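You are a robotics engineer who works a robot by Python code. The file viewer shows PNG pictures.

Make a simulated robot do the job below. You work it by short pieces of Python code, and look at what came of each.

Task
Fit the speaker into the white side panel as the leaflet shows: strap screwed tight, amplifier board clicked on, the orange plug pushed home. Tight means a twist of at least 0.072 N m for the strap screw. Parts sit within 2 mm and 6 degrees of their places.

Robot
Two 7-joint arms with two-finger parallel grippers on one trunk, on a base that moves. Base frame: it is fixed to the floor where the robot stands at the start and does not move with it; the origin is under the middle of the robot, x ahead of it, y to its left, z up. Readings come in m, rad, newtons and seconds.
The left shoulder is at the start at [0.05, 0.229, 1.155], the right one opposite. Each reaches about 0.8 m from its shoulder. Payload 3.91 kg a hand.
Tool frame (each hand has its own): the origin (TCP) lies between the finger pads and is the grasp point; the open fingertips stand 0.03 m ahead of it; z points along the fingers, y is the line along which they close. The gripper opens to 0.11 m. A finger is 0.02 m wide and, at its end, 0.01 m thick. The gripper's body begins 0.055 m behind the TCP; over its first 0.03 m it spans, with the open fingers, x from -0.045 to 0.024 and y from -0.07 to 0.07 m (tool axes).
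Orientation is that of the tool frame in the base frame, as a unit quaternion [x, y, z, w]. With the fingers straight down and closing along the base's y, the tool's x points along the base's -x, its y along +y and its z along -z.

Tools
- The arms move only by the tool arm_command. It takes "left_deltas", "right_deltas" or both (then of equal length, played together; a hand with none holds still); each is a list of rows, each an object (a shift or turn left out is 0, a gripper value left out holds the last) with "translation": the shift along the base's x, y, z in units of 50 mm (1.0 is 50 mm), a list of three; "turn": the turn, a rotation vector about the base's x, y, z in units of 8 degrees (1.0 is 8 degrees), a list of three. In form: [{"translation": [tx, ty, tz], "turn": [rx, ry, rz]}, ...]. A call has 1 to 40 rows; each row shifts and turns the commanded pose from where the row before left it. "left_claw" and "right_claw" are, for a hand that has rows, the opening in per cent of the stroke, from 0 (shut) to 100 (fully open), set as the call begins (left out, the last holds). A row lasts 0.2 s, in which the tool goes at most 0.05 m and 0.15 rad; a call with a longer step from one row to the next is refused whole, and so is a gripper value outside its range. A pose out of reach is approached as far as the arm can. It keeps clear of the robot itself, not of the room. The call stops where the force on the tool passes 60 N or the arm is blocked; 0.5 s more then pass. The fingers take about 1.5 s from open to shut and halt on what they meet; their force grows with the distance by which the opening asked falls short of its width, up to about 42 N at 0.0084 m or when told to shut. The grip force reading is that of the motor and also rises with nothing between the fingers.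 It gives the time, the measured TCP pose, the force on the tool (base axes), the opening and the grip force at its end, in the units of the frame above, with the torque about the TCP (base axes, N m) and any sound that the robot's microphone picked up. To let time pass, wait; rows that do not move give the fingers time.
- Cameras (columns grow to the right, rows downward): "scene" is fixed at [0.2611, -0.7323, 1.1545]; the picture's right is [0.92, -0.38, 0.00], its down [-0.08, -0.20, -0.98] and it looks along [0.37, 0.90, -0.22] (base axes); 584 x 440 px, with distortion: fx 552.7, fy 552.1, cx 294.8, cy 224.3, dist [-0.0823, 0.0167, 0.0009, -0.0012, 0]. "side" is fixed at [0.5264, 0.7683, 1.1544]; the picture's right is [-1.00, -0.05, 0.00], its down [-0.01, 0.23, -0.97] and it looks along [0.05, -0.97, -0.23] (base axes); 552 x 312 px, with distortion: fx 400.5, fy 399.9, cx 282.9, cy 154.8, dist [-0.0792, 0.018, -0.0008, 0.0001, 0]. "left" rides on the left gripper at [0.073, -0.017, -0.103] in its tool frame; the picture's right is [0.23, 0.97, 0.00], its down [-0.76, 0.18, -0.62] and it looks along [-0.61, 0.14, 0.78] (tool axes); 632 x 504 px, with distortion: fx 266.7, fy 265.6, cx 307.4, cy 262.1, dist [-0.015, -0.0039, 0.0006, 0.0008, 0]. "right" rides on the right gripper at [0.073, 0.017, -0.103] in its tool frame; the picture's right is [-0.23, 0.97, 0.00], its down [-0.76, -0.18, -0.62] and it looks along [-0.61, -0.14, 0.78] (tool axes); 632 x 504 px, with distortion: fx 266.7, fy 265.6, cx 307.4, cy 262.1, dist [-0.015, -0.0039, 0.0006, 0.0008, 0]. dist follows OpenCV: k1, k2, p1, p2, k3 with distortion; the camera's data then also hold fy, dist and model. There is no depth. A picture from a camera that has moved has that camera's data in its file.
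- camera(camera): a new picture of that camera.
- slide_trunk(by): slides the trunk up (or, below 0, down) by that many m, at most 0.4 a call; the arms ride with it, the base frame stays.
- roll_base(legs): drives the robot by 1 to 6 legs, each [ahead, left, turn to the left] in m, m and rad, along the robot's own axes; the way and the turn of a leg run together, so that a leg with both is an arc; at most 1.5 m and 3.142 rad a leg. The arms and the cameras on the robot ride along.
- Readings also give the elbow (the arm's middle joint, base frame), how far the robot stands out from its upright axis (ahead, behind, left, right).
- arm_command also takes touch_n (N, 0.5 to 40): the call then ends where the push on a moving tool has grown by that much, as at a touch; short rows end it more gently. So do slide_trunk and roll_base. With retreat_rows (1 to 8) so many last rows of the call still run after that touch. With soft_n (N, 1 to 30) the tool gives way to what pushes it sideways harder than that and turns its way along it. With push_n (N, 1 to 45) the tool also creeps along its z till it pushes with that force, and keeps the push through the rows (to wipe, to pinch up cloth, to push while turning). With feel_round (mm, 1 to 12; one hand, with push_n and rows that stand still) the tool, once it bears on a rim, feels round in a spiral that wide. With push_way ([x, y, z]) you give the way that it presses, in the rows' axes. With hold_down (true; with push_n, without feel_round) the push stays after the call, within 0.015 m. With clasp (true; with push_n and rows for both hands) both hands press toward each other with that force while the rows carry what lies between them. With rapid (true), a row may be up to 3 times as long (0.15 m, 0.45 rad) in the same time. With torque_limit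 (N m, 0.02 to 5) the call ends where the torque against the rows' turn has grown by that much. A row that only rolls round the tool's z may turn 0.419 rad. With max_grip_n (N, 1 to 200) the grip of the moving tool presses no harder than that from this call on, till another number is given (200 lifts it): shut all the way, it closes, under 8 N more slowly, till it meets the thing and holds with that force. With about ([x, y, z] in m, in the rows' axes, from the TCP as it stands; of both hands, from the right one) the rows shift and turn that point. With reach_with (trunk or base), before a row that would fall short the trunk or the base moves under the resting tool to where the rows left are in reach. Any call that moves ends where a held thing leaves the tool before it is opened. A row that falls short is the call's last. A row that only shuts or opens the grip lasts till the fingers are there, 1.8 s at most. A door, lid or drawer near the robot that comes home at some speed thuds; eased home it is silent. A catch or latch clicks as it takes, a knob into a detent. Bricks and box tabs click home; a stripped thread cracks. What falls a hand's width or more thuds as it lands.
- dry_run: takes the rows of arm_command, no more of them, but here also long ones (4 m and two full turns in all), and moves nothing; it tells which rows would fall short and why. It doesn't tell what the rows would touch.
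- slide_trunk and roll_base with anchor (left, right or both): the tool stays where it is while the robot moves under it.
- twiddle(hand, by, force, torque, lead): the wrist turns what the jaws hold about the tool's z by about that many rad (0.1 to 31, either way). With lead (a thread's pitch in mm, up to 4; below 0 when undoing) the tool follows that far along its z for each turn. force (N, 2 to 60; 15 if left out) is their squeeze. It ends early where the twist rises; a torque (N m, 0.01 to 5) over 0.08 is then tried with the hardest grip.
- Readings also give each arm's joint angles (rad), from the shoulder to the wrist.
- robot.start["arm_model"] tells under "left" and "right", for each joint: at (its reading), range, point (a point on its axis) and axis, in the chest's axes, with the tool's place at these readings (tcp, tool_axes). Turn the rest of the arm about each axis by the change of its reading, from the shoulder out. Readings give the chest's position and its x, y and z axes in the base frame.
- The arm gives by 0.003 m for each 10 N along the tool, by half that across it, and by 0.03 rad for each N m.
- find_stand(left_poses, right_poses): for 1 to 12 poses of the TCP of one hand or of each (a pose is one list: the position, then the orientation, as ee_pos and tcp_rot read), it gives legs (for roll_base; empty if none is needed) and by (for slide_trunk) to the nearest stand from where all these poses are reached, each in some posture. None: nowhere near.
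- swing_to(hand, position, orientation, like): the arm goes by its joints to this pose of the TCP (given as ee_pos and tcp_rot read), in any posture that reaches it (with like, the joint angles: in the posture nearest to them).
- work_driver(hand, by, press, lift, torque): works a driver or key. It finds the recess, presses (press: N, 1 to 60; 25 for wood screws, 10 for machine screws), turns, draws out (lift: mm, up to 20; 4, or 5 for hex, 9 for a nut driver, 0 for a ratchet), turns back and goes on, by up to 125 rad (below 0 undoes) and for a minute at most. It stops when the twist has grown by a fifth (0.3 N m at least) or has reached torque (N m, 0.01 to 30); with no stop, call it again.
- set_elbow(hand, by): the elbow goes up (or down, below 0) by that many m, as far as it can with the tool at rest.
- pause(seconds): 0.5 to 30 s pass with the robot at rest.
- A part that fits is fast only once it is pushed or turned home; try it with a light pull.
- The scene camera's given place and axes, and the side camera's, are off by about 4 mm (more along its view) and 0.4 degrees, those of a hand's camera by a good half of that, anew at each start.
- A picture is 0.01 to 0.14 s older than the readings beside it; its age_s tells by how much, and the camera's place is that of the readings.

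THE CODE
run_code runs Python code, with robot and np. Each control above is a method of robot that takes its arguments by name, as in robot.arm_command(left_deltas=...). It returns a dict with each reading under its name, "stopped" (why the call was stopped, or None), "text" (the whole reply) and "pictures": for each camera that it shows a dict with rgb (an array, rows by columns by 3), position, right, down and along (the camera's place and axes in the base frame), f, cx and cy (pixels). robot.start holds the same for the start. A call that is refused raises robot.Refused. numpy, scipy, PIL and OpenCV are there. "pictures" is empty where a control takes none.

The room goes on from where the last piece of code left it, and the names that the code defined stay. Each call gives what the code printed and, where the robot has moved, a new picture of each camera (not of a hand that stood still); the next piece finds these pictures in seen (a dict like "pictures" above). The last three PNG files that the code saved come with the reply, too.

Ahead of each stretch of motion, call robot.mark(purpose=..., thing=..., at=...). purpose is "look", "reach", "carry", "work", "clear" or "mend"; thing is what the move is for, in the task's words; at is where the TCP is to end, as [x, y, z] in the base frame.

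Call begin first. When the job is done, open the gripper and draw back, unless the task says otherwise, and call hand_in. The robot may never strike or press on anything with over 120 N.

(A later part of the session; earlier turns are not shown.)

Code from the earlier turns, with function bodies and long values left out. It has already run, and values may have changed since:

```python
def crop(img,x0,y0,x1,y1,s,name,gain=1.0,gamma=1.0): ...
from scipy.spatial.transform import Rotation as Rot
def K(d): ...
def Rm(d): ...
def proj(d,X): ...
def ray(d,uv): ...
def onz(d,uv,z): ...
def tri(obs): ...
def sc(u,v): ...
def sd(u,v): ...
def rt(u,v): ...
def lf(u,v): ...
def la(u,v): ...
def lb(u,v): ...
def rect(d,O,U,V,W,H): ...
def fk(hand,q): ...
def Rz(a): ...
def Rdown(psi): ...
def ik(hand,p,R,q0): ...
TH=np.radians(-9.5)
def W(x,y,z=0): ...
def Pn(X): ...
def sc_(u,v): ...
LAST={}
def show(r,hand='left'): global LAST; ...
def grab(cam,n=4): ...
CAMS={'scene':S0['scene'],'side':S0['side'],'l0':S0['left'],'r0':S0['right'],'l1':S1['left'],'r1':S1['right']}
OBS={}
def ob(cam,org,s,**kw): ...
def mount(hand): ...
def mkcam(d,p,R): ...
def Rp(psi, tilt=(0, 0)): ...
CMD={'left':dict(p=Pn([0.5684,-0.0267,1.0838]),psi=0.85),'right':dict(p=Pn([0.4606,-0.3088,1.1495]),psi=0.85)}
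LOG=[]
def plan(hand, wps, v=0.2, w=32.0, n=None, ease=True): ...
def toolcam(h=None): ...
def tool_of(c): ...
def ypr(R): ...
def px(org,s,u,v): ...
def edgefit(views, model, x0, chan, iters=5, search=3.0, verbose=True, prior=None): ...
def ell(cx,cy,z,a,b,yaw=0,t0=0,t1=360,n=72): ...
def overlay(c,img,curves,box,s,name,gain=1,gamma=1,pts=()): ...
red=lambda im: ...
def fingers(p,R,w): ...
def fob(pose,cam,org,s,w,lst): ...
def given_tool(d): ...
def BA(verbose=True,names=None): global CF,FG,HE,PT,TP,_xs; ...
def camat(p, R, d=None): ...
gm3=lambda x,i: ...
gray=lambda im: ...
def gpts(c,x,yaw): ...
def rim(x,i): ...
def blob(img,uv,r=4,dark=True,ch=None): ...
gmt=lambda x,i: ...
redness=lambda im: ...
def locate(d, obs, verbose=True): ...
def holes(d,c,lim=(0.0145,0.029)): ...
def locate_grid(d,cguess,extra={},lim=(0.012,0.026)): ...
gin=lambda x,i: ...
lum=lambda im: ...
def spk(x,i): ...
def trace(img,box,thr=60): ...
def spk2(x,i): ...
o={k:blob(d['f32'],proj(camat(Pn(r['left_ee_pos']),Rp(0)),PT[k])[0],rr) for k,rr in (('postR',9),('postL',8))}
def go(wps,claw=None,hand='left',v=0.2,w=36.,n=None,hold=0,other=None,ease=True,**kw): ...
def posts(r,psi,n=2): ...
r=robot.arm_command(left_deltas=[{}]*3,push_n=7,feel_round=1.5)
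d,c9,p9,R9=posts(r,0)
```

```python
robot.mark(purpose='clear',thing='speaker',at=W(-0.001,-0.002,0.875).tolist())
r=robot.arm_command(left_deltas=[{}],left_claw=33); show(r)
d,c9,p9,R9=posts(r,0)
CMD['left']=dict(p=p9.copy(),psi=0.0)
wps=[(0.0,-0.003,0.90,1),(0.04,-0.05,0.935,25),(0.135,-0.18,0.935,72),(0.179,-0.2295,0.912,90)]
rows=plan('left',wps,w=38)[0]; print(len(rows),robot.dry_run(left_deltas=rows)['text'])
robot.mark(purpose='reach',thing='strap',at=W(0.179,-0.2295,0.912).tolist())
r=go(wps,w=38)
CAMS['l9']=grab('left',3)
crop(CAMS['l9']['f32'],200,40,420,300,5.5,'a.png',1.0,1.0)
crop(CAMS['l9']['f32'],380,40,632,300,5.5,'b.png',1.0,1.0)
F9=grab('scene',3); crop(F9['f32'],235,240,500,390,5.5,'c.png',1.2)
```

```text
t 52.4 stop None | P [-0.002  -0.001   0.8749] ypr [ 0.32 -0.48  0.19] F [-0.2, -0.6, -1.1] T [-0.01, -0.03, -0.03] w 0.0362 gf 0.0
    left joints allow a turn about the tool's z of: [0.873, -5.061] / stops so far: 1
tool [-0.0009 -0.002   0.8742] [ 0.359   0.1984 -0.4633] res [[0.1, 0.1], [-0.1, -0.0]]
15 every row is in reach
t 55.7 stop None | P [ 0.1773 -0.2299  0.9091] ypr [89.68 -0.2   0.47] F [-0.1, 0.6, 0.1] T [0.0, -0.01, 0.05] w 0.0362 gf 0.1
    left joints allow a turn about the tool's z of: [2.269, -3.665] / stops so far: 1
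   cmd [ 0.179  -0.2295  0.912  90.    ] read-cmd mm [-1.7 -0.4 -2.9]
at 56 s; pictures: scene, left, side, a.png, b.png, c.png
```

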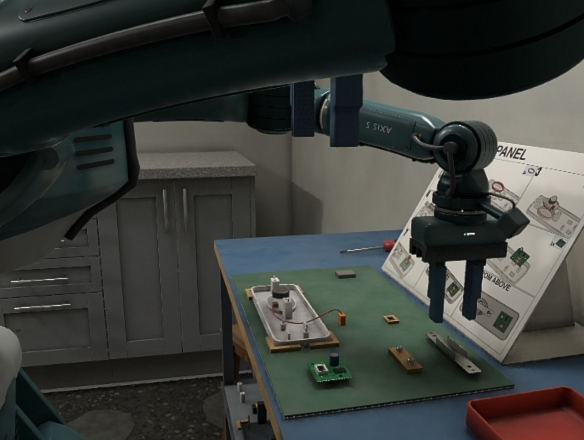

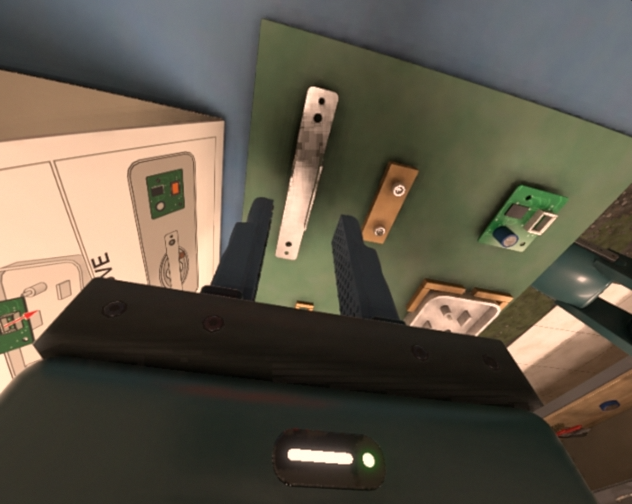

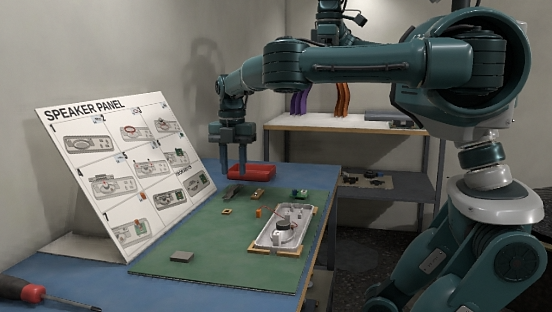

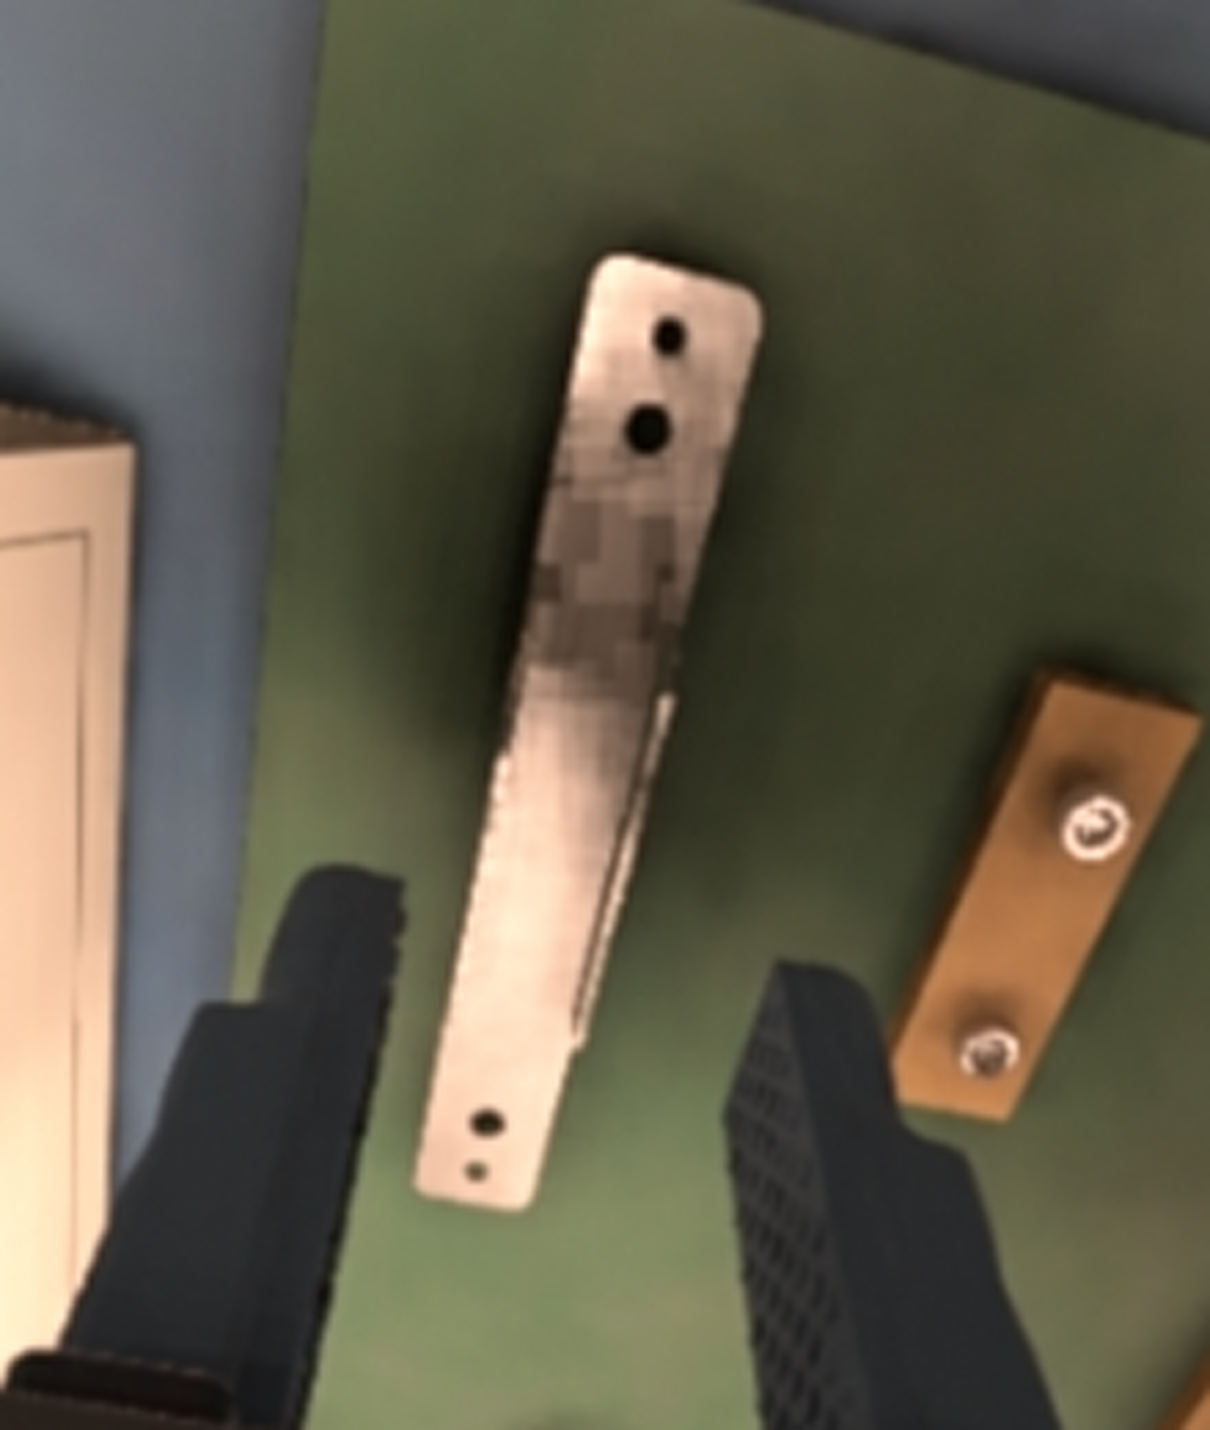

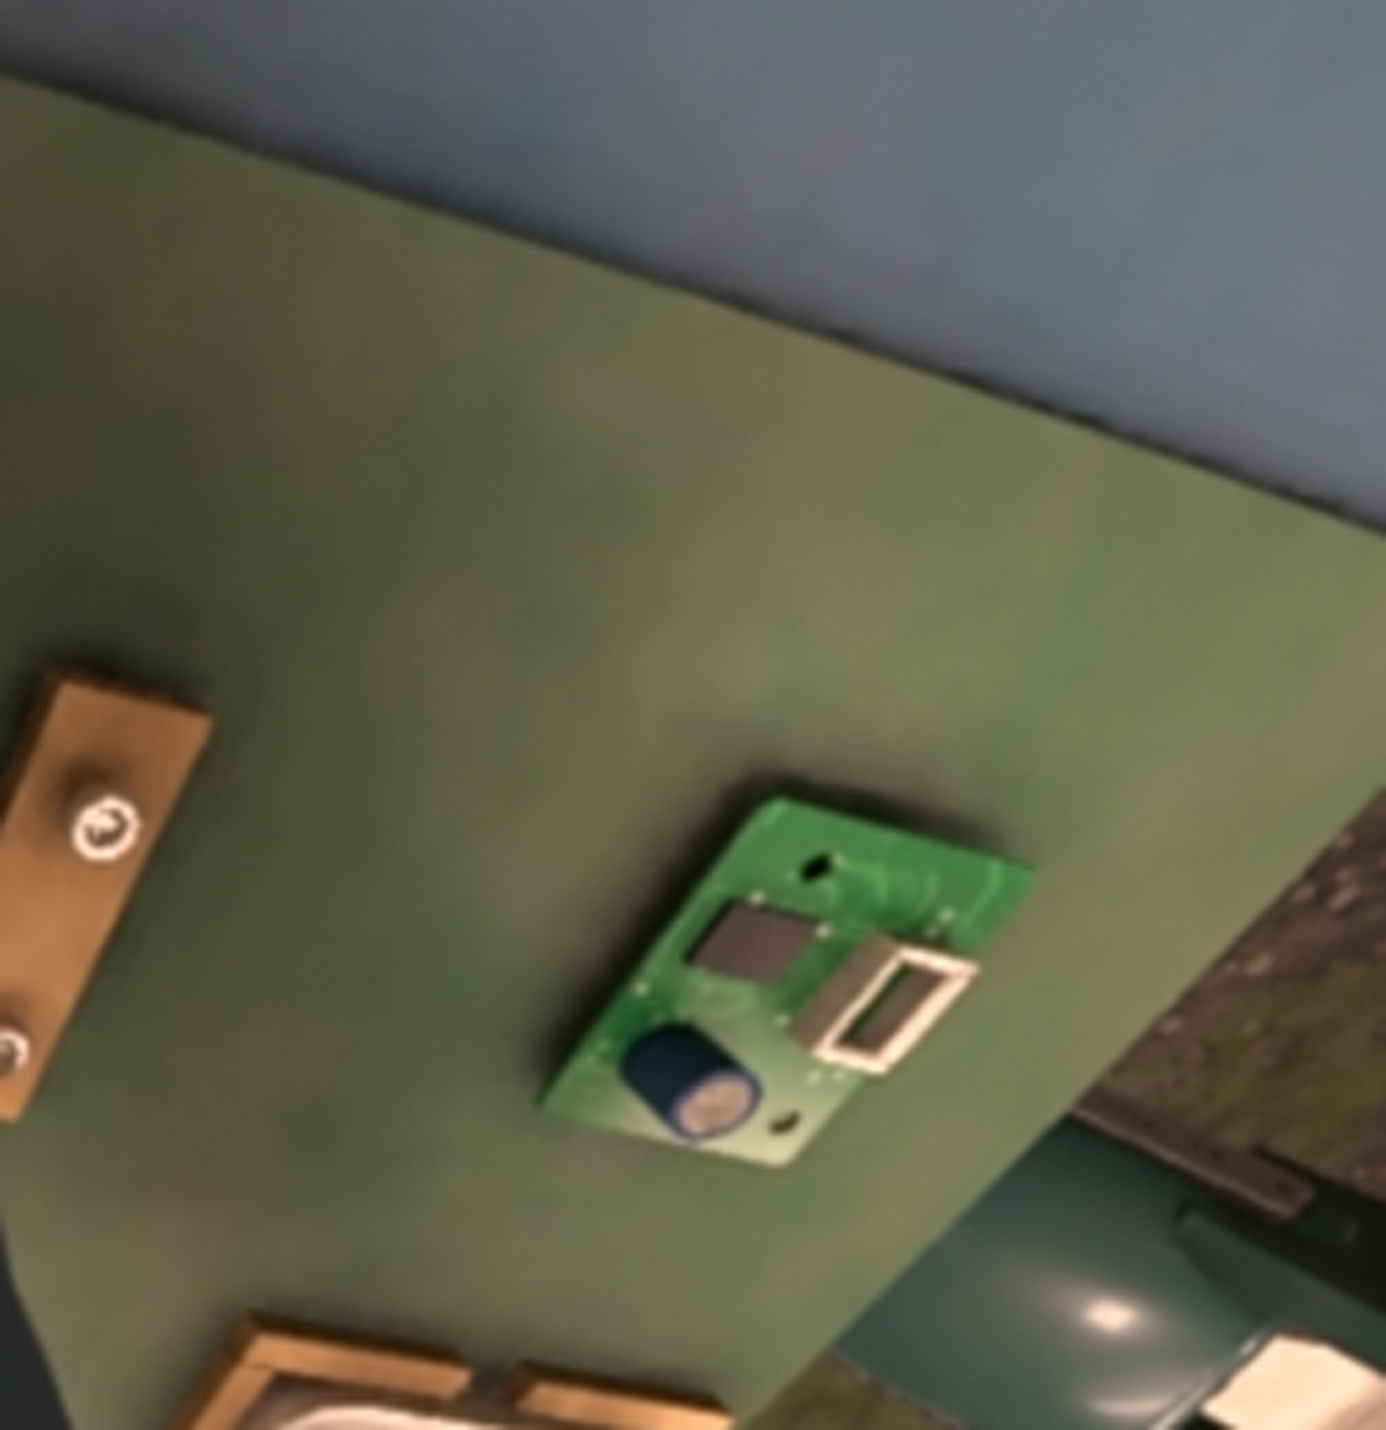

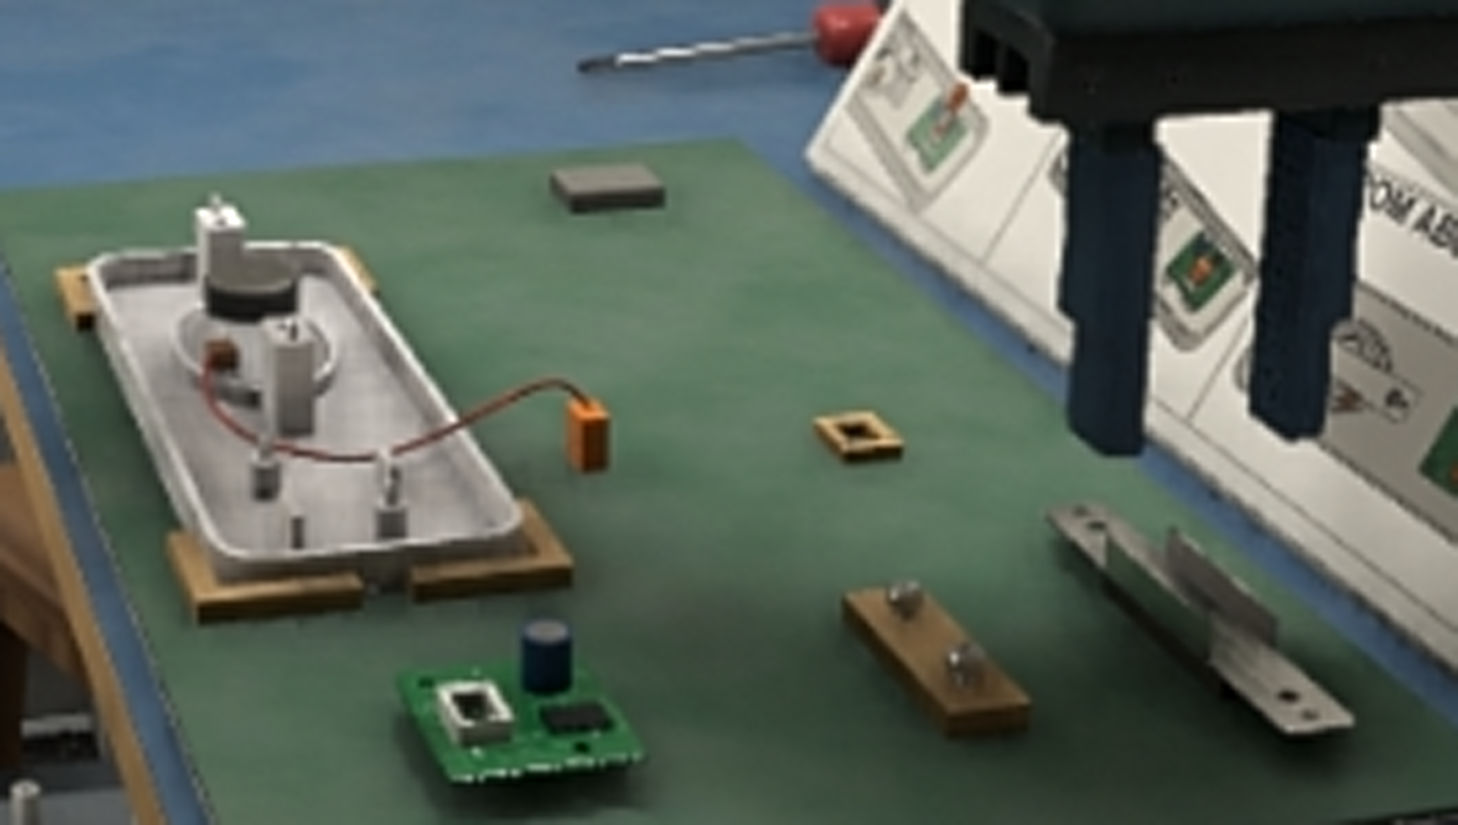

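```python
def show(r,hand='left'):
    global LAST
    LAST=r
    p=np.array(r[hand+'_ee_pos']); R=Rot.from_quat(r[hand+'_tcp_rot']).as_matrix()
    print('t',r['clock'],'| P',np.round(Pn(p),4),'yaw,tx,ty',np.round(ypr(R),2),'F',np.round(np.array(r[hand+'_wrist_force'])@Rz(TH),1),'T',np.round(np.array(r[hand+'_torque'])@Rz(TH),2),'w',r[hand+'_gripper_width'],'gf',r[hand+'_finger_force'])
    extra=[l for l in r['text'].split('\n') if not any(l.startswith(k) for k in ('left_','right_','clock','trunk travel','robot x','stands out','chest','stops so far'))]
    if extra: print('   ',' / '.join(extra))
ob('l9',(200,40),5.5,shR=(648,428),spR=(669,336),shL=(486,1121),spL=(476,1170),scr1=(1095,827),scr2=(989,1053),rkFR=(1052,678),rkNR=(1203,716),rkNL=(1006,1122),flNa=(669,693),flNb=(579,1048))
ob('l9',(380,40),5.5,bh2=(816,867),bh1=(785,1122),cap=(714,1103),nestFR=(253,1327),bFL=(538,1106),bNL=(785,1168))
ob('l1',(125,30),6,spL=(570,1170))
ob('l6',(0,0),1,spR=(487,16.5))
ob('scene',(235,240),5.5,flNb=(1108,538),flNa=(1213,611),spR=(1310,714),spL=(1079,512))
for k,c,rr in (('shR','l9',7),('spR','l9',6),('shL','l9',5),('spL','l9',4),('spR','l6',6),('spL','l1',3),('shL','l1',3.5)):
    n=blob(CAMS[c]['f32'],OBS[k][c],rr); print(k,c,n-OBS[k][c]); OBS[k][c]=tuple(n)
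fob('l9','l9',(200,40),5.5,0.0362,[(1,-1,403,878),(1,1,778,960),(-1,1,724,1110)])
BA(names=['shR','spR','shL','spL','flNa','flNb','scr1','scr2','bh1','bh2','postL','postR'])
print(r['chest position'],r['left_joint angles'])
a=np.ascontiguousarray(np.rot90(CAMS['l9']['f32'][145:295,115:210],-1)); crop(a,0,0,150,95,9,'a.png')
```

```text
shR l9 [-0.0953  0.5014]
spR l9 [0.1521 0.4183]
shL l9 [0.1507 0.3361]
spL l9 [-0.0501  0.2765]
spR l6 [-0.4112 -0.2803]
spL l1 [-0.0858  0.078 ]
shL l1 [-0.135   0.0565]
HE left [ 1.5455 -1.3665 -0.4743  1.4338 -3.1824 -0.333 ] +- [0.2032 0.5783 0.7176 1.4851 1.1932 1.1777] finger [-0.4035  0.9888 -0.509 ] [0.1107 0.0993 0.8584]
finger res [[-0.3, 0.2], [0.9, 0.2], [0.2, -0.5], [0.1, 0.0], [-0.0, 0.1], [0.5, -0.2], [-0.1, 0.0], [0.2, -0.0], [0.2, -0.0], [-0.3, -0.8], [-0.1, 0.6], [-0.9, -0.6], [-0.2, -0.2], [0.0, -0.1], [-0.0, 0.4], [-0.5, 0.1], [0.1, -0.5], [0.3, -0.1], [0.7, 1.7], [-0.5, -0.7], [0.0, 0.5], [0.2, 0.0], [0.2, 0.6]]
l0 [-0.1896  0.0698  1.0841] [ 9.6235 -0.0834 -0.0674] -read [ 0.4267 -0.2983  0.4511] -cam [ 0.1841 -0.4301  0.0929]
l1 [ 0.019  -0.0785  1.0841] [ 0.9785 -0.0085 -0.1446] -read [ 0.0323 -0.4264 -0.0396] -cam [0.5476 0.8097 1.541 ]
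l2 [0.1487 0.128  0.9152] [90.2399 -0.364  -0.2217] -read [ 1.2601  0.3221 -1.1004] -cam [-0.9509 -0.0196  0.9247]
l3 [0.1491 0.1242 0.8645] [89.7921 -0.2175 -0.3037] -read [-0.9533 -0.3372 -1.151 ] -cam [-0.1688  1.0335  0.2304]
l4 [-0.0008 -0.0022  0.8929] [89.584  -0.2023 -0.1612] -read [ 0.7987  0.8169 -0.2863] -cam [-1.2348  0.7213  0.9676]
l5 [ 0.0001 -0.0009  0.8635] [90.2523 -0.1062 -0.2092] -read [-0.2243 -0.2456 -0.8848] -cam [ 0.1898 -0.7131  0.4734]
l6 [ 0.0662 -0.2125  0.92  ] [-179.8052    0.074     0.0888] -read [-0.0823  0.275   0.2406] -cam [0.2068 0.0652 0.537 ]
l7 [ 0.0662 -0.2116  0.87  ] [179.2764  -0.0811   0.0725] -read [ 0.3275  0.5072 -1.4385] -cam [-0.1859 -0.179   0.6239]
l8 [-0.0002 -0.0014  0.9114] [ 0.203  -0.1352  0.0571] -read [-0.0721 -1.8716 -0.2951] -cam [ 0.1584 -0.085  -0.9058]
l9 [ 0.1774 -0.2302  0.909 ] [89.7175  0.4158 -0.041 ] -read [ 0.1032 -0.2795 -0.0514] -cam [-0.4791 -0.1389  0.1161]
scr1 [ 0.1142 -0.2457  0.8382] scene(-0.1,-0.5) side(0.0,-0.4) r0(-0.0,0.1) l0(0.2,-0.5) l1(0.3,0.2) r1(0.2,-0.0) l6(0.1,-0.1) l7(0.1,0.4) l9(-0.4,-0.2)
scr2 [ 0.1142 -0.2118  0.8381] scene(0.0,-0.4) side(-0.1,-0.3) r0(0.2,0.4) l0(0.1,-0.1) l1(0.2,0.4) l6(-0.1,-0.0) l7(0.1,0.3) l9(-0.2,-0.4)
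postL [-0.0002  0.0457  0.8555] l0(0.1,-0.2) l1(0.1,-0.0) l2(-0.0,-0.1) l4(-0.1,0.1) l8(-0.0,0.0)
postR [-0.0005 -0.0485  0.8558] scene(-0.4,0.1) side(0.0,-0.1) r0(-0.1,-0.5) l1(0.2,-0.1) r1(0.2,-0.5) l4(-0.5,-0.1) l5(0.1,-0.0) l6(0.1,0.2) l8(0.0,0.2)
bh1 [-0.0069 -0.2245  0.8351] l1(0.3,0.1) r1(-0.0,-0.3) scene(0.3,0.3) l0(-0.3,-0.0) l6(0.1,0.3) l9(-0.1,-0.0)
bh2 [ 0.0186 -0.2608  0.8353] l1(-0.1,-0.1) r1(-0.1,0.1) scene(0.3,-0.3) l0(0.1,-0.2) l9(-0.0,0.0)
shL [ 0.1795 -0.1824  0.835 ] l1(-0.0,-0.0) scene(0.7,0.4) l9(0.1,0.2)
shR [ 0.1792 -0.276   0.8348] r1(-0.1,0.1) scene(-0.1,-0.0) l0(0.1,0.4) l6(-0.0,0.0) l9(0.0,-0.1)
spR [ 0.1791 -0.285   0.835 ] l9(-0.0,-0.0) l6(0.0,0.0) scene(-0.1,-0.0)
spL [ 0.1795 -0.1732  0.8348] l9(0.2,0.1) l1(0.1,0.2) scene(0.5,0.2)
flNa [ 0.1712 -0.2526  0.8459] l9(-0.1,-0.1) scene(-0.7,-0.3)
flNb [ 0.1704 -0.2026  0.8424] l9(-0.1,-0.1) scene(-0.6,-0.4)
[0.1622, -0.1202, 1.1589] [1.557, 0.072, -1.766, 1.047, -1.478, 1.398, -0.623]
at 56 s; pictures: a.png
```

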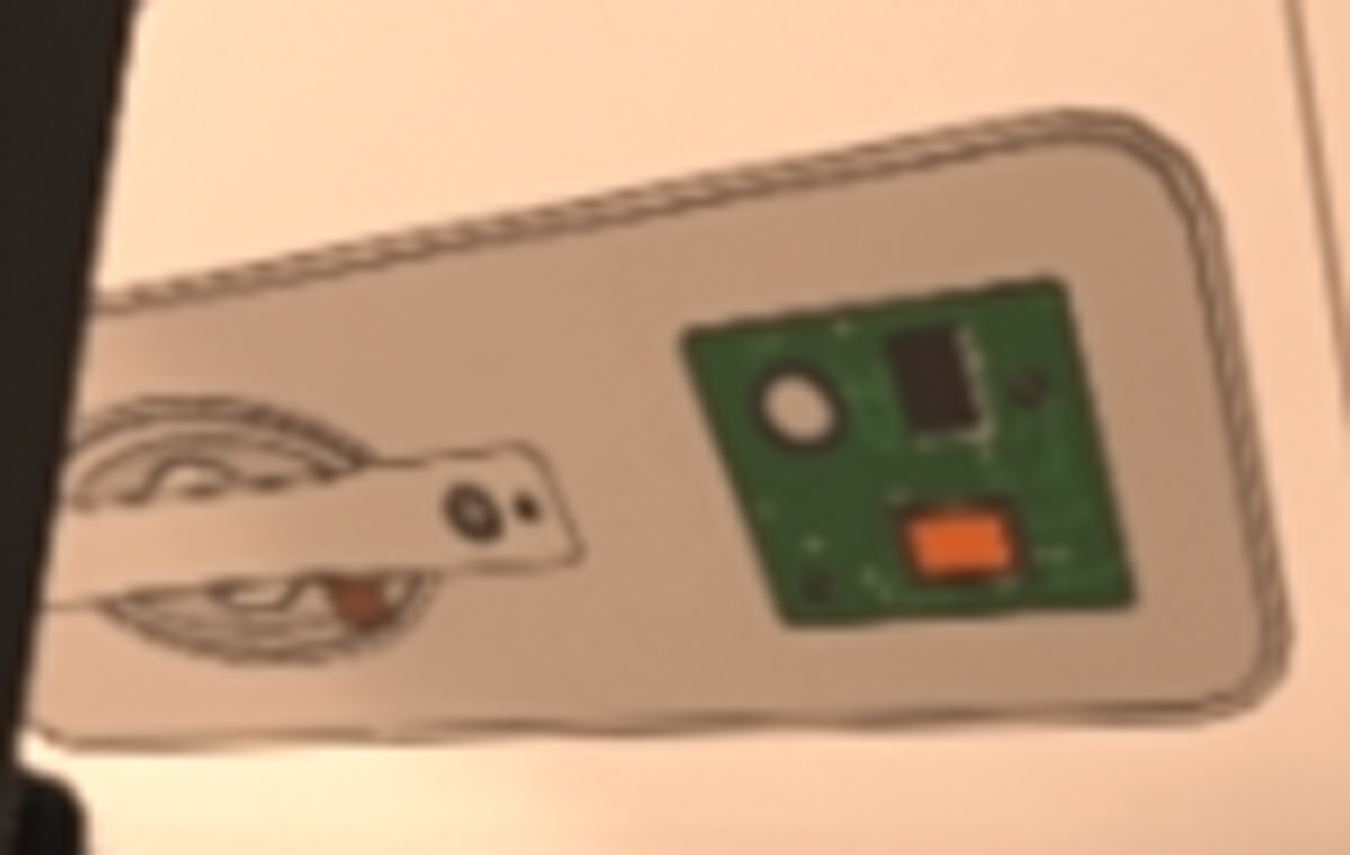

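```python
_plan=plan; TILT=[0.,0.]
def plan(hand,wps,v=0.2,w=32.,n=None,ease=True):
    rows,end=_plan(hand,wps,v,w,n,ease)
    if hand=='left' and any(TILT):
        t=Rz(TH)@np.array([TILT[0],TILT[1],0])/8/len(rows)
        for q in rows: q['turn']=(np.array(q['turn'])+t).tolist()
    return rows,end
def got(wps,tilt,**kw):
    TILT[:]=tilt
    try: return go(wps,**kw)
    finally: TILT[:]=[0.,0.]
CMD['left']=dict(p=Pn(TP['l9'][0]),psi=89.72)
robot.mark(purpose='reach',thing='strap',at=W(0.1793,-0.2291,0.8664).tolist())
r=got([(0.1793,-0.2291,0.8664,89.8)],(-0.4,0),v=0.1,claw=26)
r=robot.arm_command(left_deltas=[{}],left_claw=0,max_grip_n=15); show(r)
CAMS['l10']=grab('left',3)
crop(CAMS['l10']['f32'],230,70,450,310,5.5,'a.png',1.0,1.0)
```

```text
t 57.0 | P [ 0.179  -0.2293  0.8672] yaw,tx,ty [89.68  0.    0.  ] F [-0.5  0.3  0.4] T [-0.    0.01 -0.01] w 0.0282 gf 0.1
    left joints allow a turn about the tool's z of: [2.269, -3.665]
   cmd [ 0.1793 -0.2291  0.8664 89.8   ] read-cmd mm [-0.3 -0.2  0.8]
t 58.3 | P [ 0.1791 -0.2293  0.8672] yaw,tx,ty [89.68  0.12  0.5 ] F [-0.4 -0.2  0.2] T [-0.03 -0.01  0.02] w 0.0172 gf 12.1
    left joints allow a turn about the tool's z of: [2.269, -3.665]
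at 58 s; pictures: scene, left, side, a.png
```

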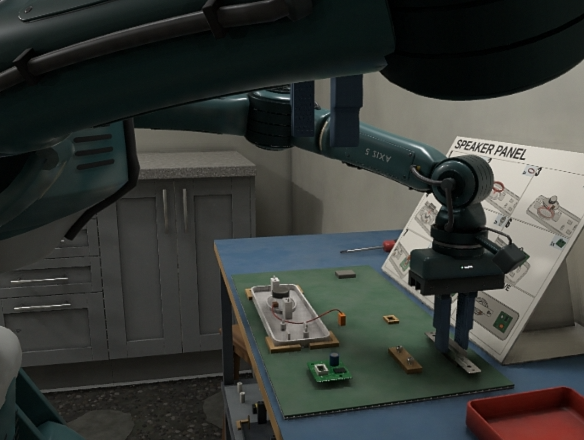

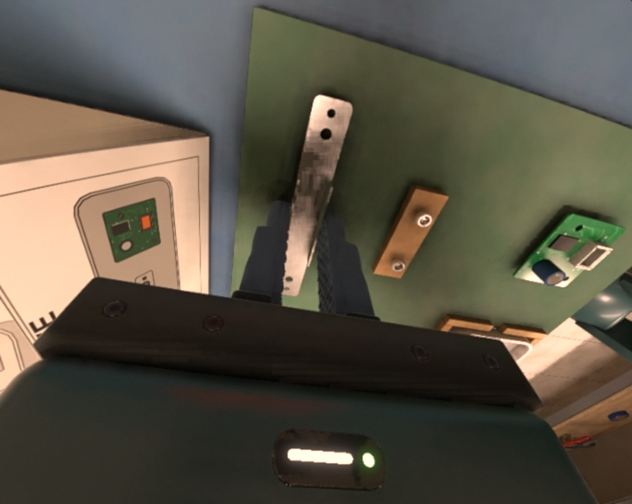

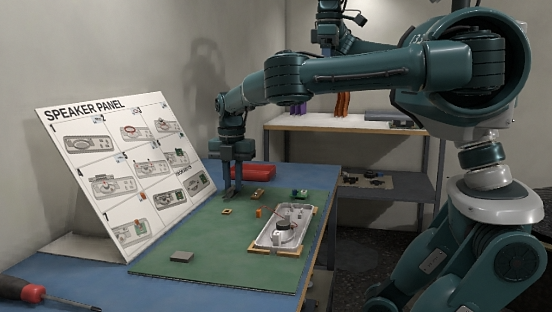

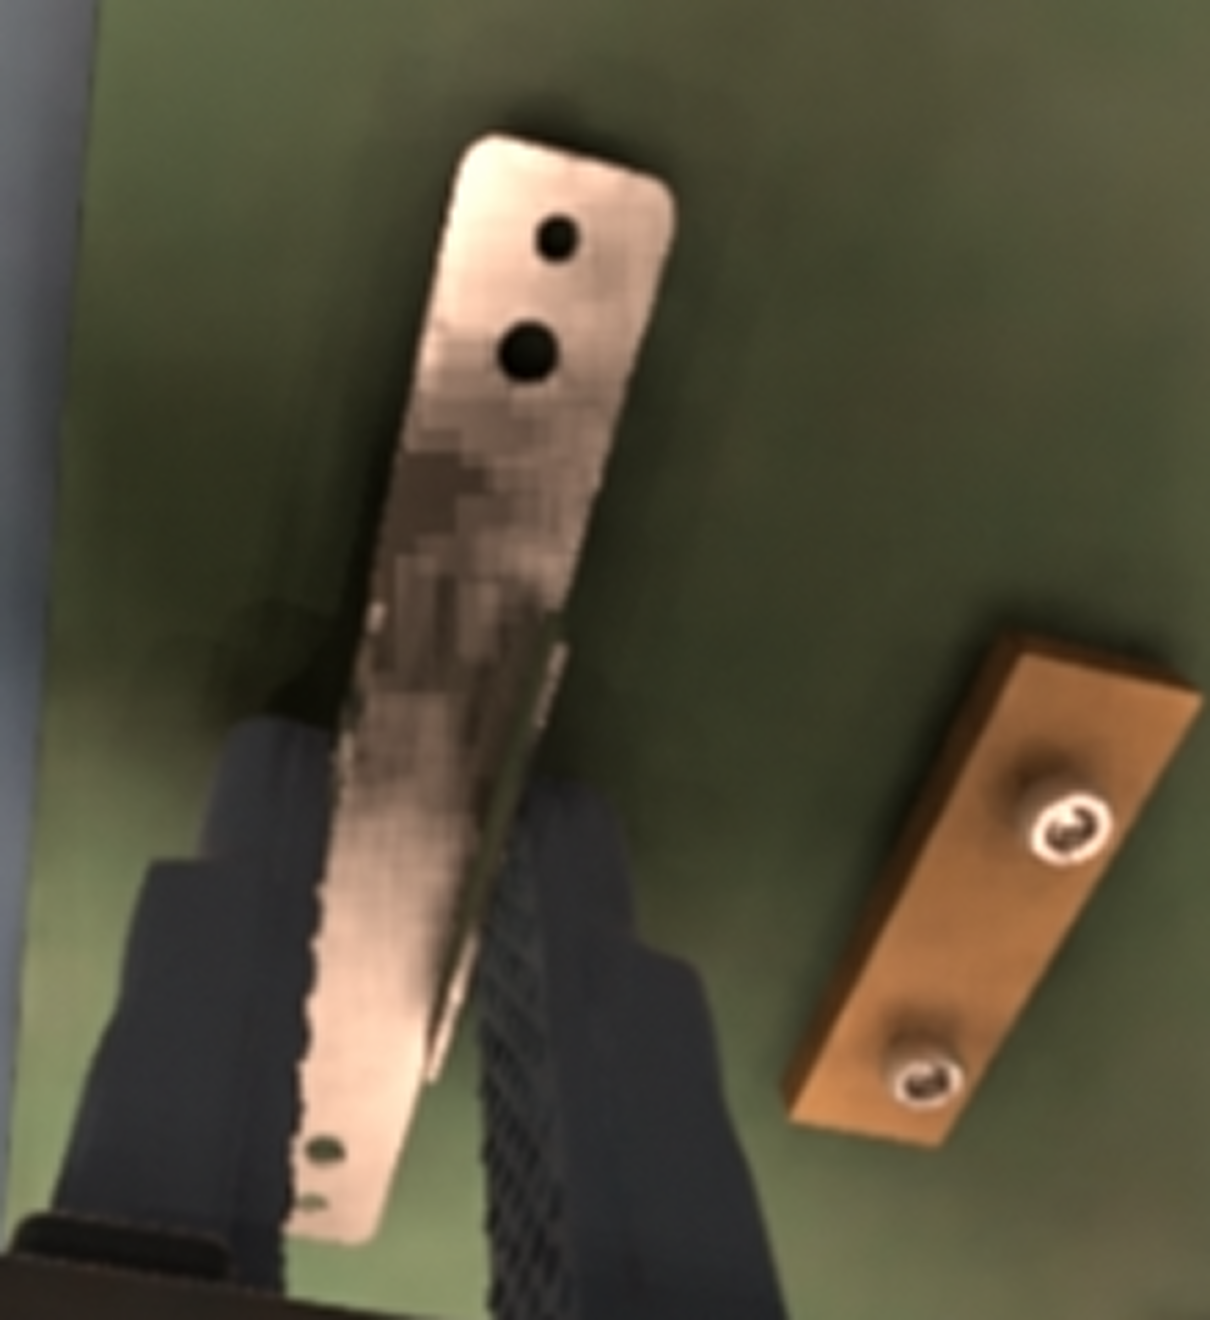

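```python
robot.mark(purpose='carry',thing='strap',at=W(0.02,-0.006,0.903).tolist())
r=go([(0.177,-0.226,0.893,89.8),(0.12,-0.14,0.918,89.8),(0.05,-0.03,0.914,89.8),(0.02,-0.006,0.903,89.8)],v=0.18)
CAMS['l11']=grab('left',3)
crop(CAMS['l11']['f32'],230,70,450,310,5.5,'a.png',1.0,1.3)
crop(CAMS['l11']['f32'],290,0,520,170,6,'b.png',1.0,1.6)
```

```text
t 60.9 | P [ 0.0192 -0.0055  0.9049] yaw,tx,ty [89.68 -0.04  0.48] F [-0.   0.2 -0.4] T [-0.02 -0.01  0.01] w 0.0172 gf 12.2
    left joints allow a turn about the tool's z of: [2.443, -3.491]
   cmd [ 0.02  -0.006  0.903 89.8  ] read-cmd mm [-0.8  0.5  1.9]
at 61 s; pictures: scene, left, side, a.png, b.png
```

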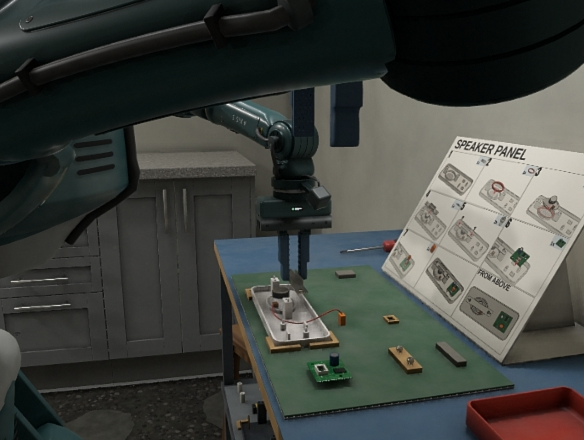

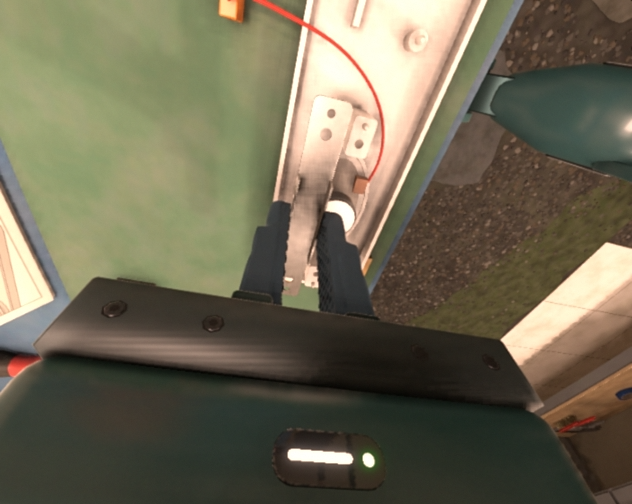

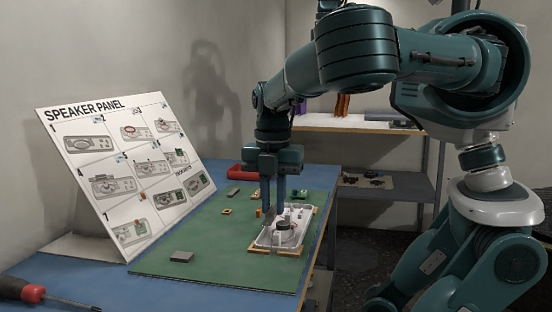

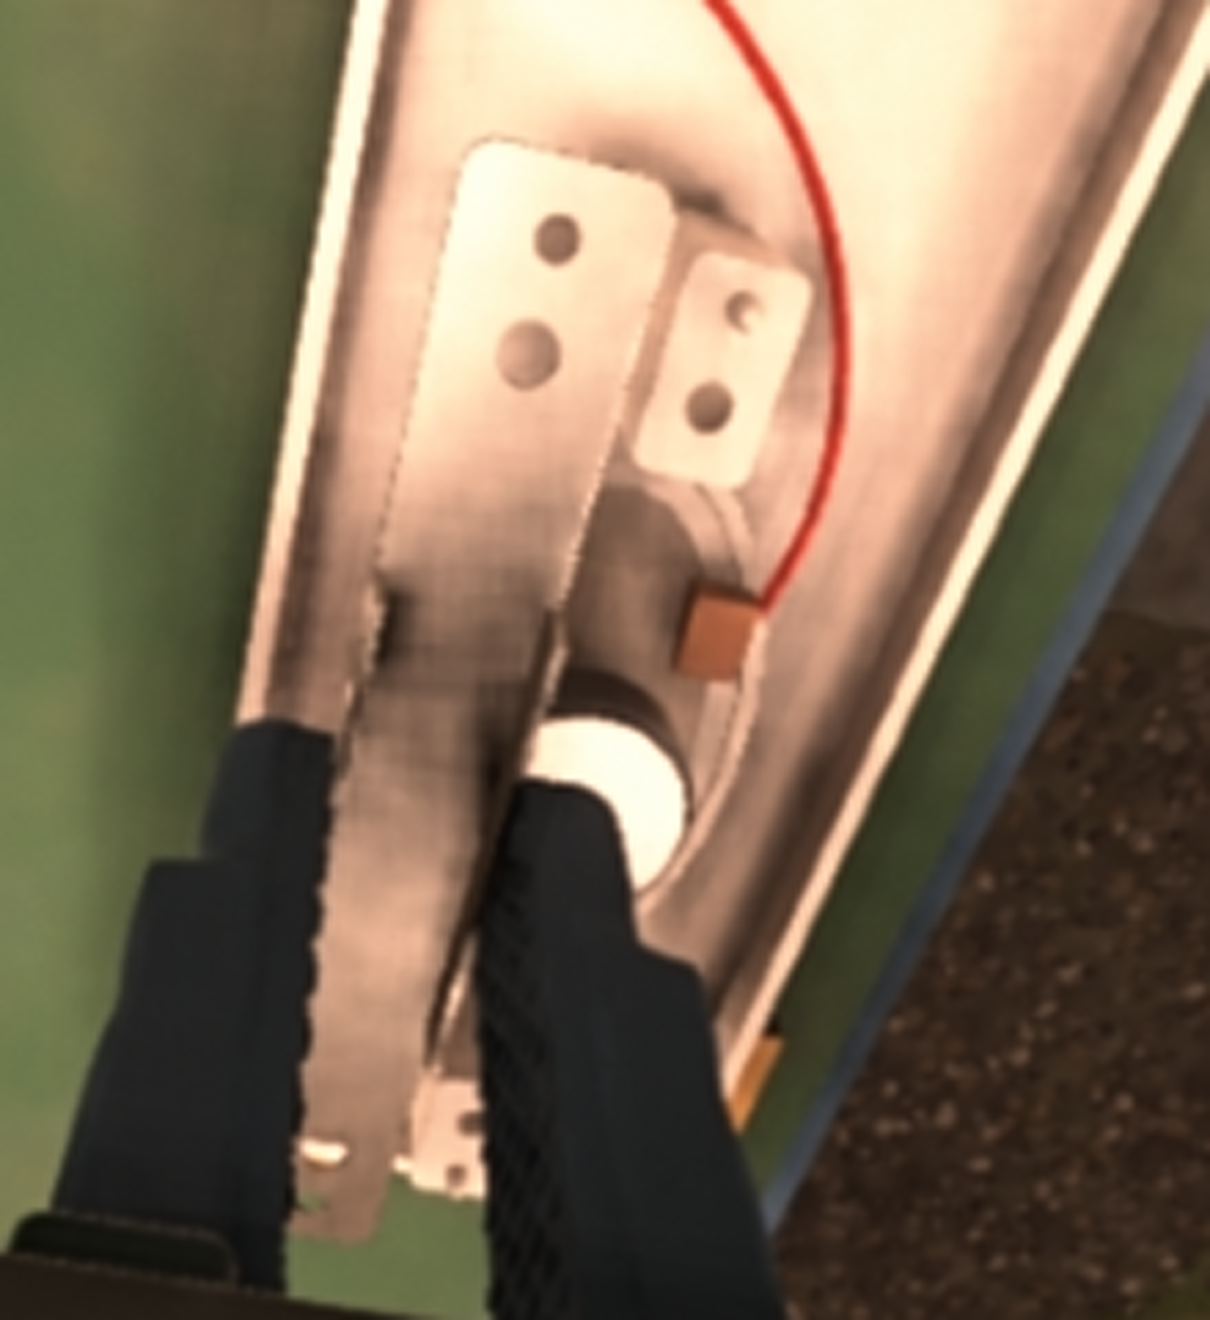

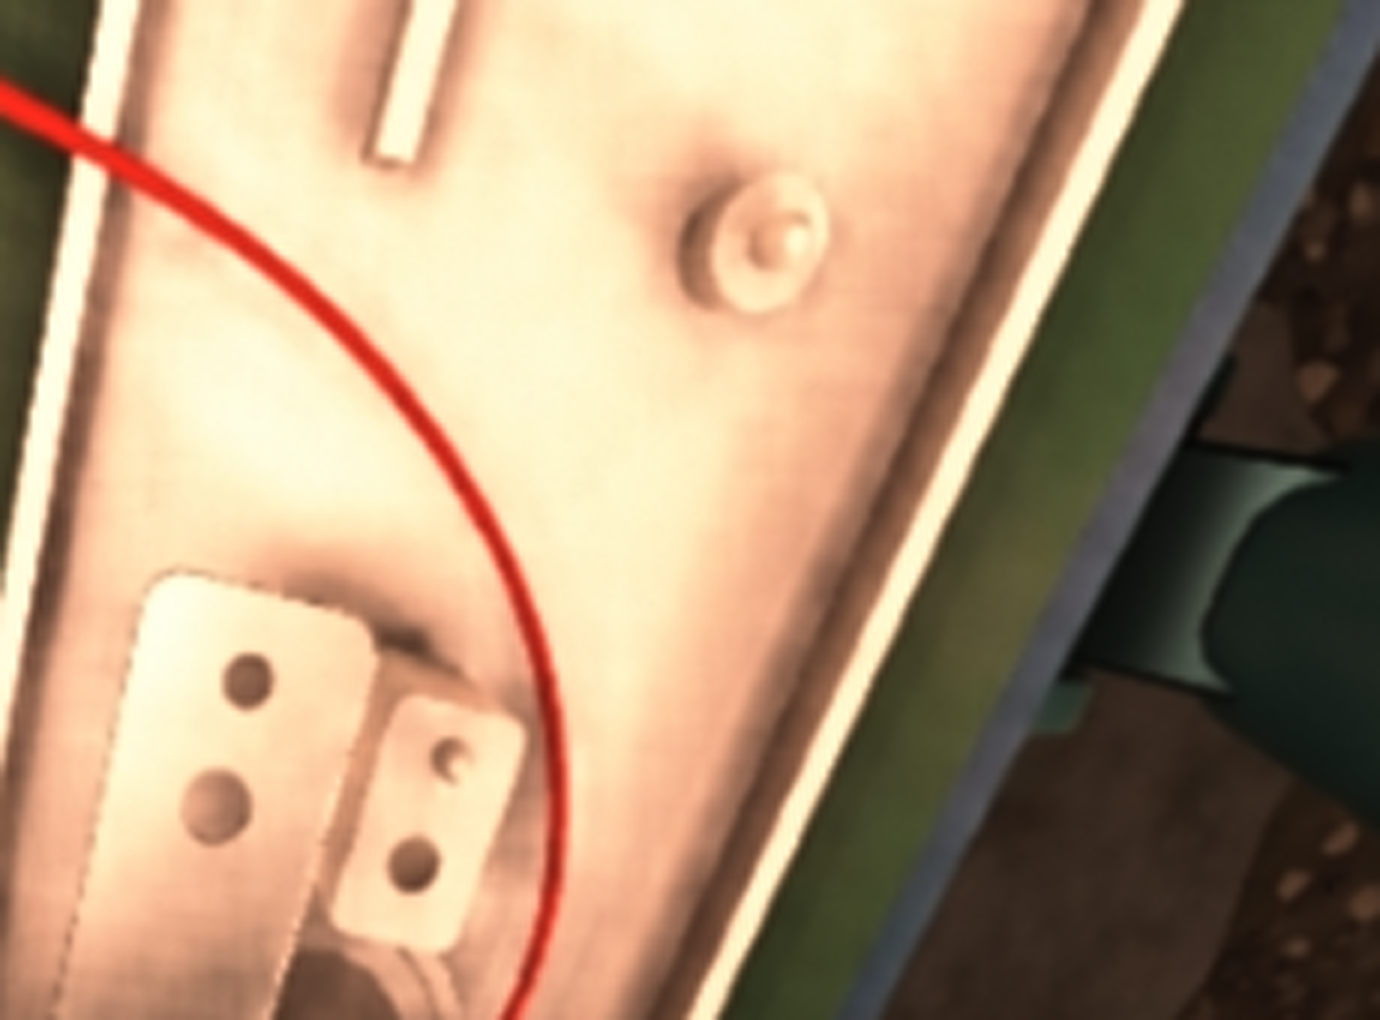

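```python
ob('l10',(230,70),5.5,scr1=(1070,827),scr2=(928,1082),rkFR=(1024,653),rkNR=(1203,694),rkNL=(938,1146),rkFL=(789,1120))
for k,rr in (('bh2',5),):
    cg=camat(Pn(CAMS['l10']['tcp']),Rp(89.7,(0.1,0.5))); OBS[k]['l10']=tuple(blob(CAMS['l10']['f32'],(580,228),rr,ch=lambda im:im[...,1]))
ob('l11',(290,0),6,pA=(769,243),postR=(413,864),pAt=(801,234))
OBS['postR']['l11']=tuple(blob(CAMS['l11']['f32'],OBS['postR']['l11'],7))
ob('l11',(230,70),5.5,postL=(474,1122))
fob('l11','l11',(230,70),5.5,0.0172,[(1,-1,336,736),(1,1,518,780)])
BA(names=['postL','postR','pA','pAt','bh2','scr1','scr2'])
d=CAMS['l10']; SH={}
for k,uv,rr in (('spR',(557,238),7),('shR',(528,352),8),('shL',(324,1151),4)):
    u=blob(d['f32'],px((230,70),5.5,*uv),rr); X=onz(CF['l10'],u,0.835); SH[k]=(X-TP['l10'][0])@TP['l10'][1]
    u2=blob(CAMS['l11']['f32'],u,rr,dark=(k!='shL'))
    print(k,Pn(X),'was',Pn(PT[k]),'tool',SH[k],'shift px',u2-u,'now',Pn(TP['l11'][0]+TP['l11'][1]@SH[k]))
```

```text
HE left [ 1.5906 -1.305  -0.3422  1.0708 -2.9251 -0.4741] +- [0.192  0.5803 0.7189 1.4512 1.1322 1.1121] finger [-0.4418  0.9239 -0.5869] [0.1083 0.0916 0.8646]
finger res [[-0.3, 0.3], [0.8, 0.3], [0.2, -0.5], [0.1, 0.0], [-0.0, 0.1], [0.5, -0.3], [-0.0, -0.0], [0.2, -0.0], [0.2, -0.1], [-0.3, -0.7], [-0.0, 0.7], [-1.0, -0.6], [-0.2, -0.2], [0.0, -0.1], [0.0, 0.4], [-0.5, 0.1], [0.2, -0.4], [0.2, -0.1], [0.8, 1.8], [-0.6, -0.7], [0.1, 0.6], [0.1, 0.1], [0.1, 0.5], [-0.2, 0.1], [0.8, -0.7]]
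l0 [-0.1897  0.0698  1.0841] [ 9.6224 -0.0863 -0.0748] -read [ 0.4159 -0.2987  0.4505] -cam [ 0.1733 -0.4305  0.0923]
l1 [ 0.0189 -0.0785  1.0841] [ 0.988  -0.0117 -0.1466] -read [-0.0213 -0.4697 -0.0016] -cam [0.494  0.7665 1.579 ]
l2 [0.1487 0.1278 0.9152] [90.2476 -0.3585 -0.2185] -read [ 1.2131  0.1611 -1.1049] -cam [-0.9979 -0.1806  0.9202]
l3 [0.1491 0.1241 0.8646] [89.8017 -0.2162 -0.3014] -read [-0.999  -0.5096 -1.1305] -cam [-0.2144  0.8611  0.2509]
l4 [-0.0008 -0.0023  0.893 ] [89.6192 -0.2056 -0.1453] -read [ 0.8182  0.6707 -0.1515] -cam [-1.2154  0.575   1.1024]
l5 [ 0.0001 -0.001   0.8635] [90.2528 -0.106  -0.2091] -read [-0.234  -0.3093 -0.9046] -cam [ 0.1801 -0.7767  0.4535]
l6 [ 0.0662 -0.2126  0.9201] [-179.8016    0.0691    0.0946] -read [-0.0863  0.2071  0.2526] -cam [ 0.2027 -0.0027  0.5489]
l7 [ 0.0663 -0.2117  0.8699] [179.2898  -0.0846   0.076 ] -read [ 0.3398  0.4519 -1.4509] -cam [-0.1735 -0.2342  0.6116]
l8 [-0.0002 -0.0014  0.9114] [ 0.2127 -0.1462  0.0607] -read [-0.1562 -1.9349 -0.2738] -cam [ 0.0743 -0.1484 -0.8844]
l9 [ 0.1773 -0.2303  0.9091] [89.7293  0.4088 -0.0469] -read [ 0.0585 -0.4508 -0.0249] -cam [-0.5238 -0.3102  0.1426]
l10 [ 0.1795 -0.2292  0.8669] [89.6614  0.0434  0.4674] -read [ 0.3971  0.0953 -0.2613] -cam [-0.0114  0.5955  0.301 ]
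l11 [ 0.0195 -0.0049  0.9029] [89.5841 -0.1119  0.5367] -read [ 0.3595  0.5794 -2.0097] -cam [-0.2778  0.4999  1.0514]
scr1 [ 0.1141 -0.2459  0.8381] scene(-0.1,-0.5) side(0.0,-0.3) r0(-0.0,0.1) l0(0.2,-0.5) l1(0.3,0.1) r1(0.2,-0.1) l6(0.1,0.1) l7(0.2,0.6) l9(-0.3,-0.2) l10(-0.4,0.1)
scr2 [ 0.1141 -0.2119  0.8383] scene(0.0,-0.6) side(-0.1,-0.4) r0(0.2,0.4) l0(0.1,-0.0) l1(0.2,0.5) l6(-0.1,0.0) l7(0.0,0.4) l9(-0.1,-0.1) l10(-0.2,-0.3)
postL [-0.0003  0.0456  0.8555] l0(0.1,-0.3) l1(0.2,-0.1) l2(0.0,-0.2) l4(-0.0,0.1) l8(-0.0,-0.0) l11(-0.2,0.1)
postR [-0.0006 -0.0485  0.8558] scene(-0.5,0.0) side(0.0,-0.1) r0(-0.1,-0.5) l1(0.3,-0.1) r1(0.2,-0.5) l4(-0.4,0.1) l5(0.1,-0.0) l6(0.0,0.3) l8(0.1,0.2) l11(0.0,-0.5)
bh2 [ 0.0185 -0.2609  0.8352] l1(-0.1,-0.1) r1(-0.2,0.1) scene(0.3,-0.2) l0(0.1,-0.2) l9(-0.1,-0.0) l10(0.0,0.1)
pA [-0.0167 -0.0972  0.8386] l6(0.7,-0.1) l1(0.1,0.9) l4(0.1,0.1) scene(0.1,-1.1) l8(-0.4,-0.2) l11(-0.2,0.2)
pAt [-0.0173 -0.0977  0.8445] l6(0.0,-0.4) l4(0.1,-0.1) scene(0.1,-0.1) l8(0.1,0.2) l11(0.3,0.1)
spR [ 0.1793 -0.2853  0.835 ] was [ 0.179  -0.2851  0.8349] tool [ 0.0559 -0.0002  0.0324] shift px [0.0607 0.0057] now [ 0.0194 -0.0611  0.871 ]
shR [ 0.1794 -0.2763  0.835 ] was [ 0.1791 -0.2761  0.8347] tool [ 0.0469 -0.0002  0.0323] shift px [0.9946 0.6016] now [ 0.0195 -0.0521  0.871 ]
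shL [ 0.1799 -0.183   0.835 ] was [ 0.1795 -0.1825  0.8349] tool [-0.0465 -0.0001  0.0316] shift px [-0.2023  0.0915] now [0.0201 0.0412 0.8709]
at 61 s; pictures: none, as the robot has not moved
```

```python
c=CMD['left']; tgt=c['p']+[-0.0204,0.0037,-0.0075]
robot.mark(purpose='carry',thing='strap',at=W(*(tgt+[0,0,-0.0065])).tolist())
r=got([(tgt[0]+0.004,tgt[1]-0.0007,tgt[2]+0.004,90.0),(*tgt,90.0)],(0.1,-0.3),v=0.04)
d=grab('left',3); CAMS['l12']=d
crop(d['f32'],290,80,380,170,13,'a.png',1.0,1.6)
crop(d['f32'],290,0,520,320,4.5,'b.png',1.0,1.6)
```

```text
t 62.2 | P [-0.0011 -0.0016  0.8953] yaw,tx,ty [89.68 -0.04  0.48] F [-0.2 -1.  -0.2] T [-0.01  0.04  0.02] w 0.0172 gf 12.2
    left joints allow a turn about the tool's z of: [2.443, -3.491]
   cmd [-0.0004 -0.0023  0.8955 90.    ] read-cmd mm [-0.7  0.7 -0.2]
at 62 s; pictures: scene, left, side, a.png, b.png
```

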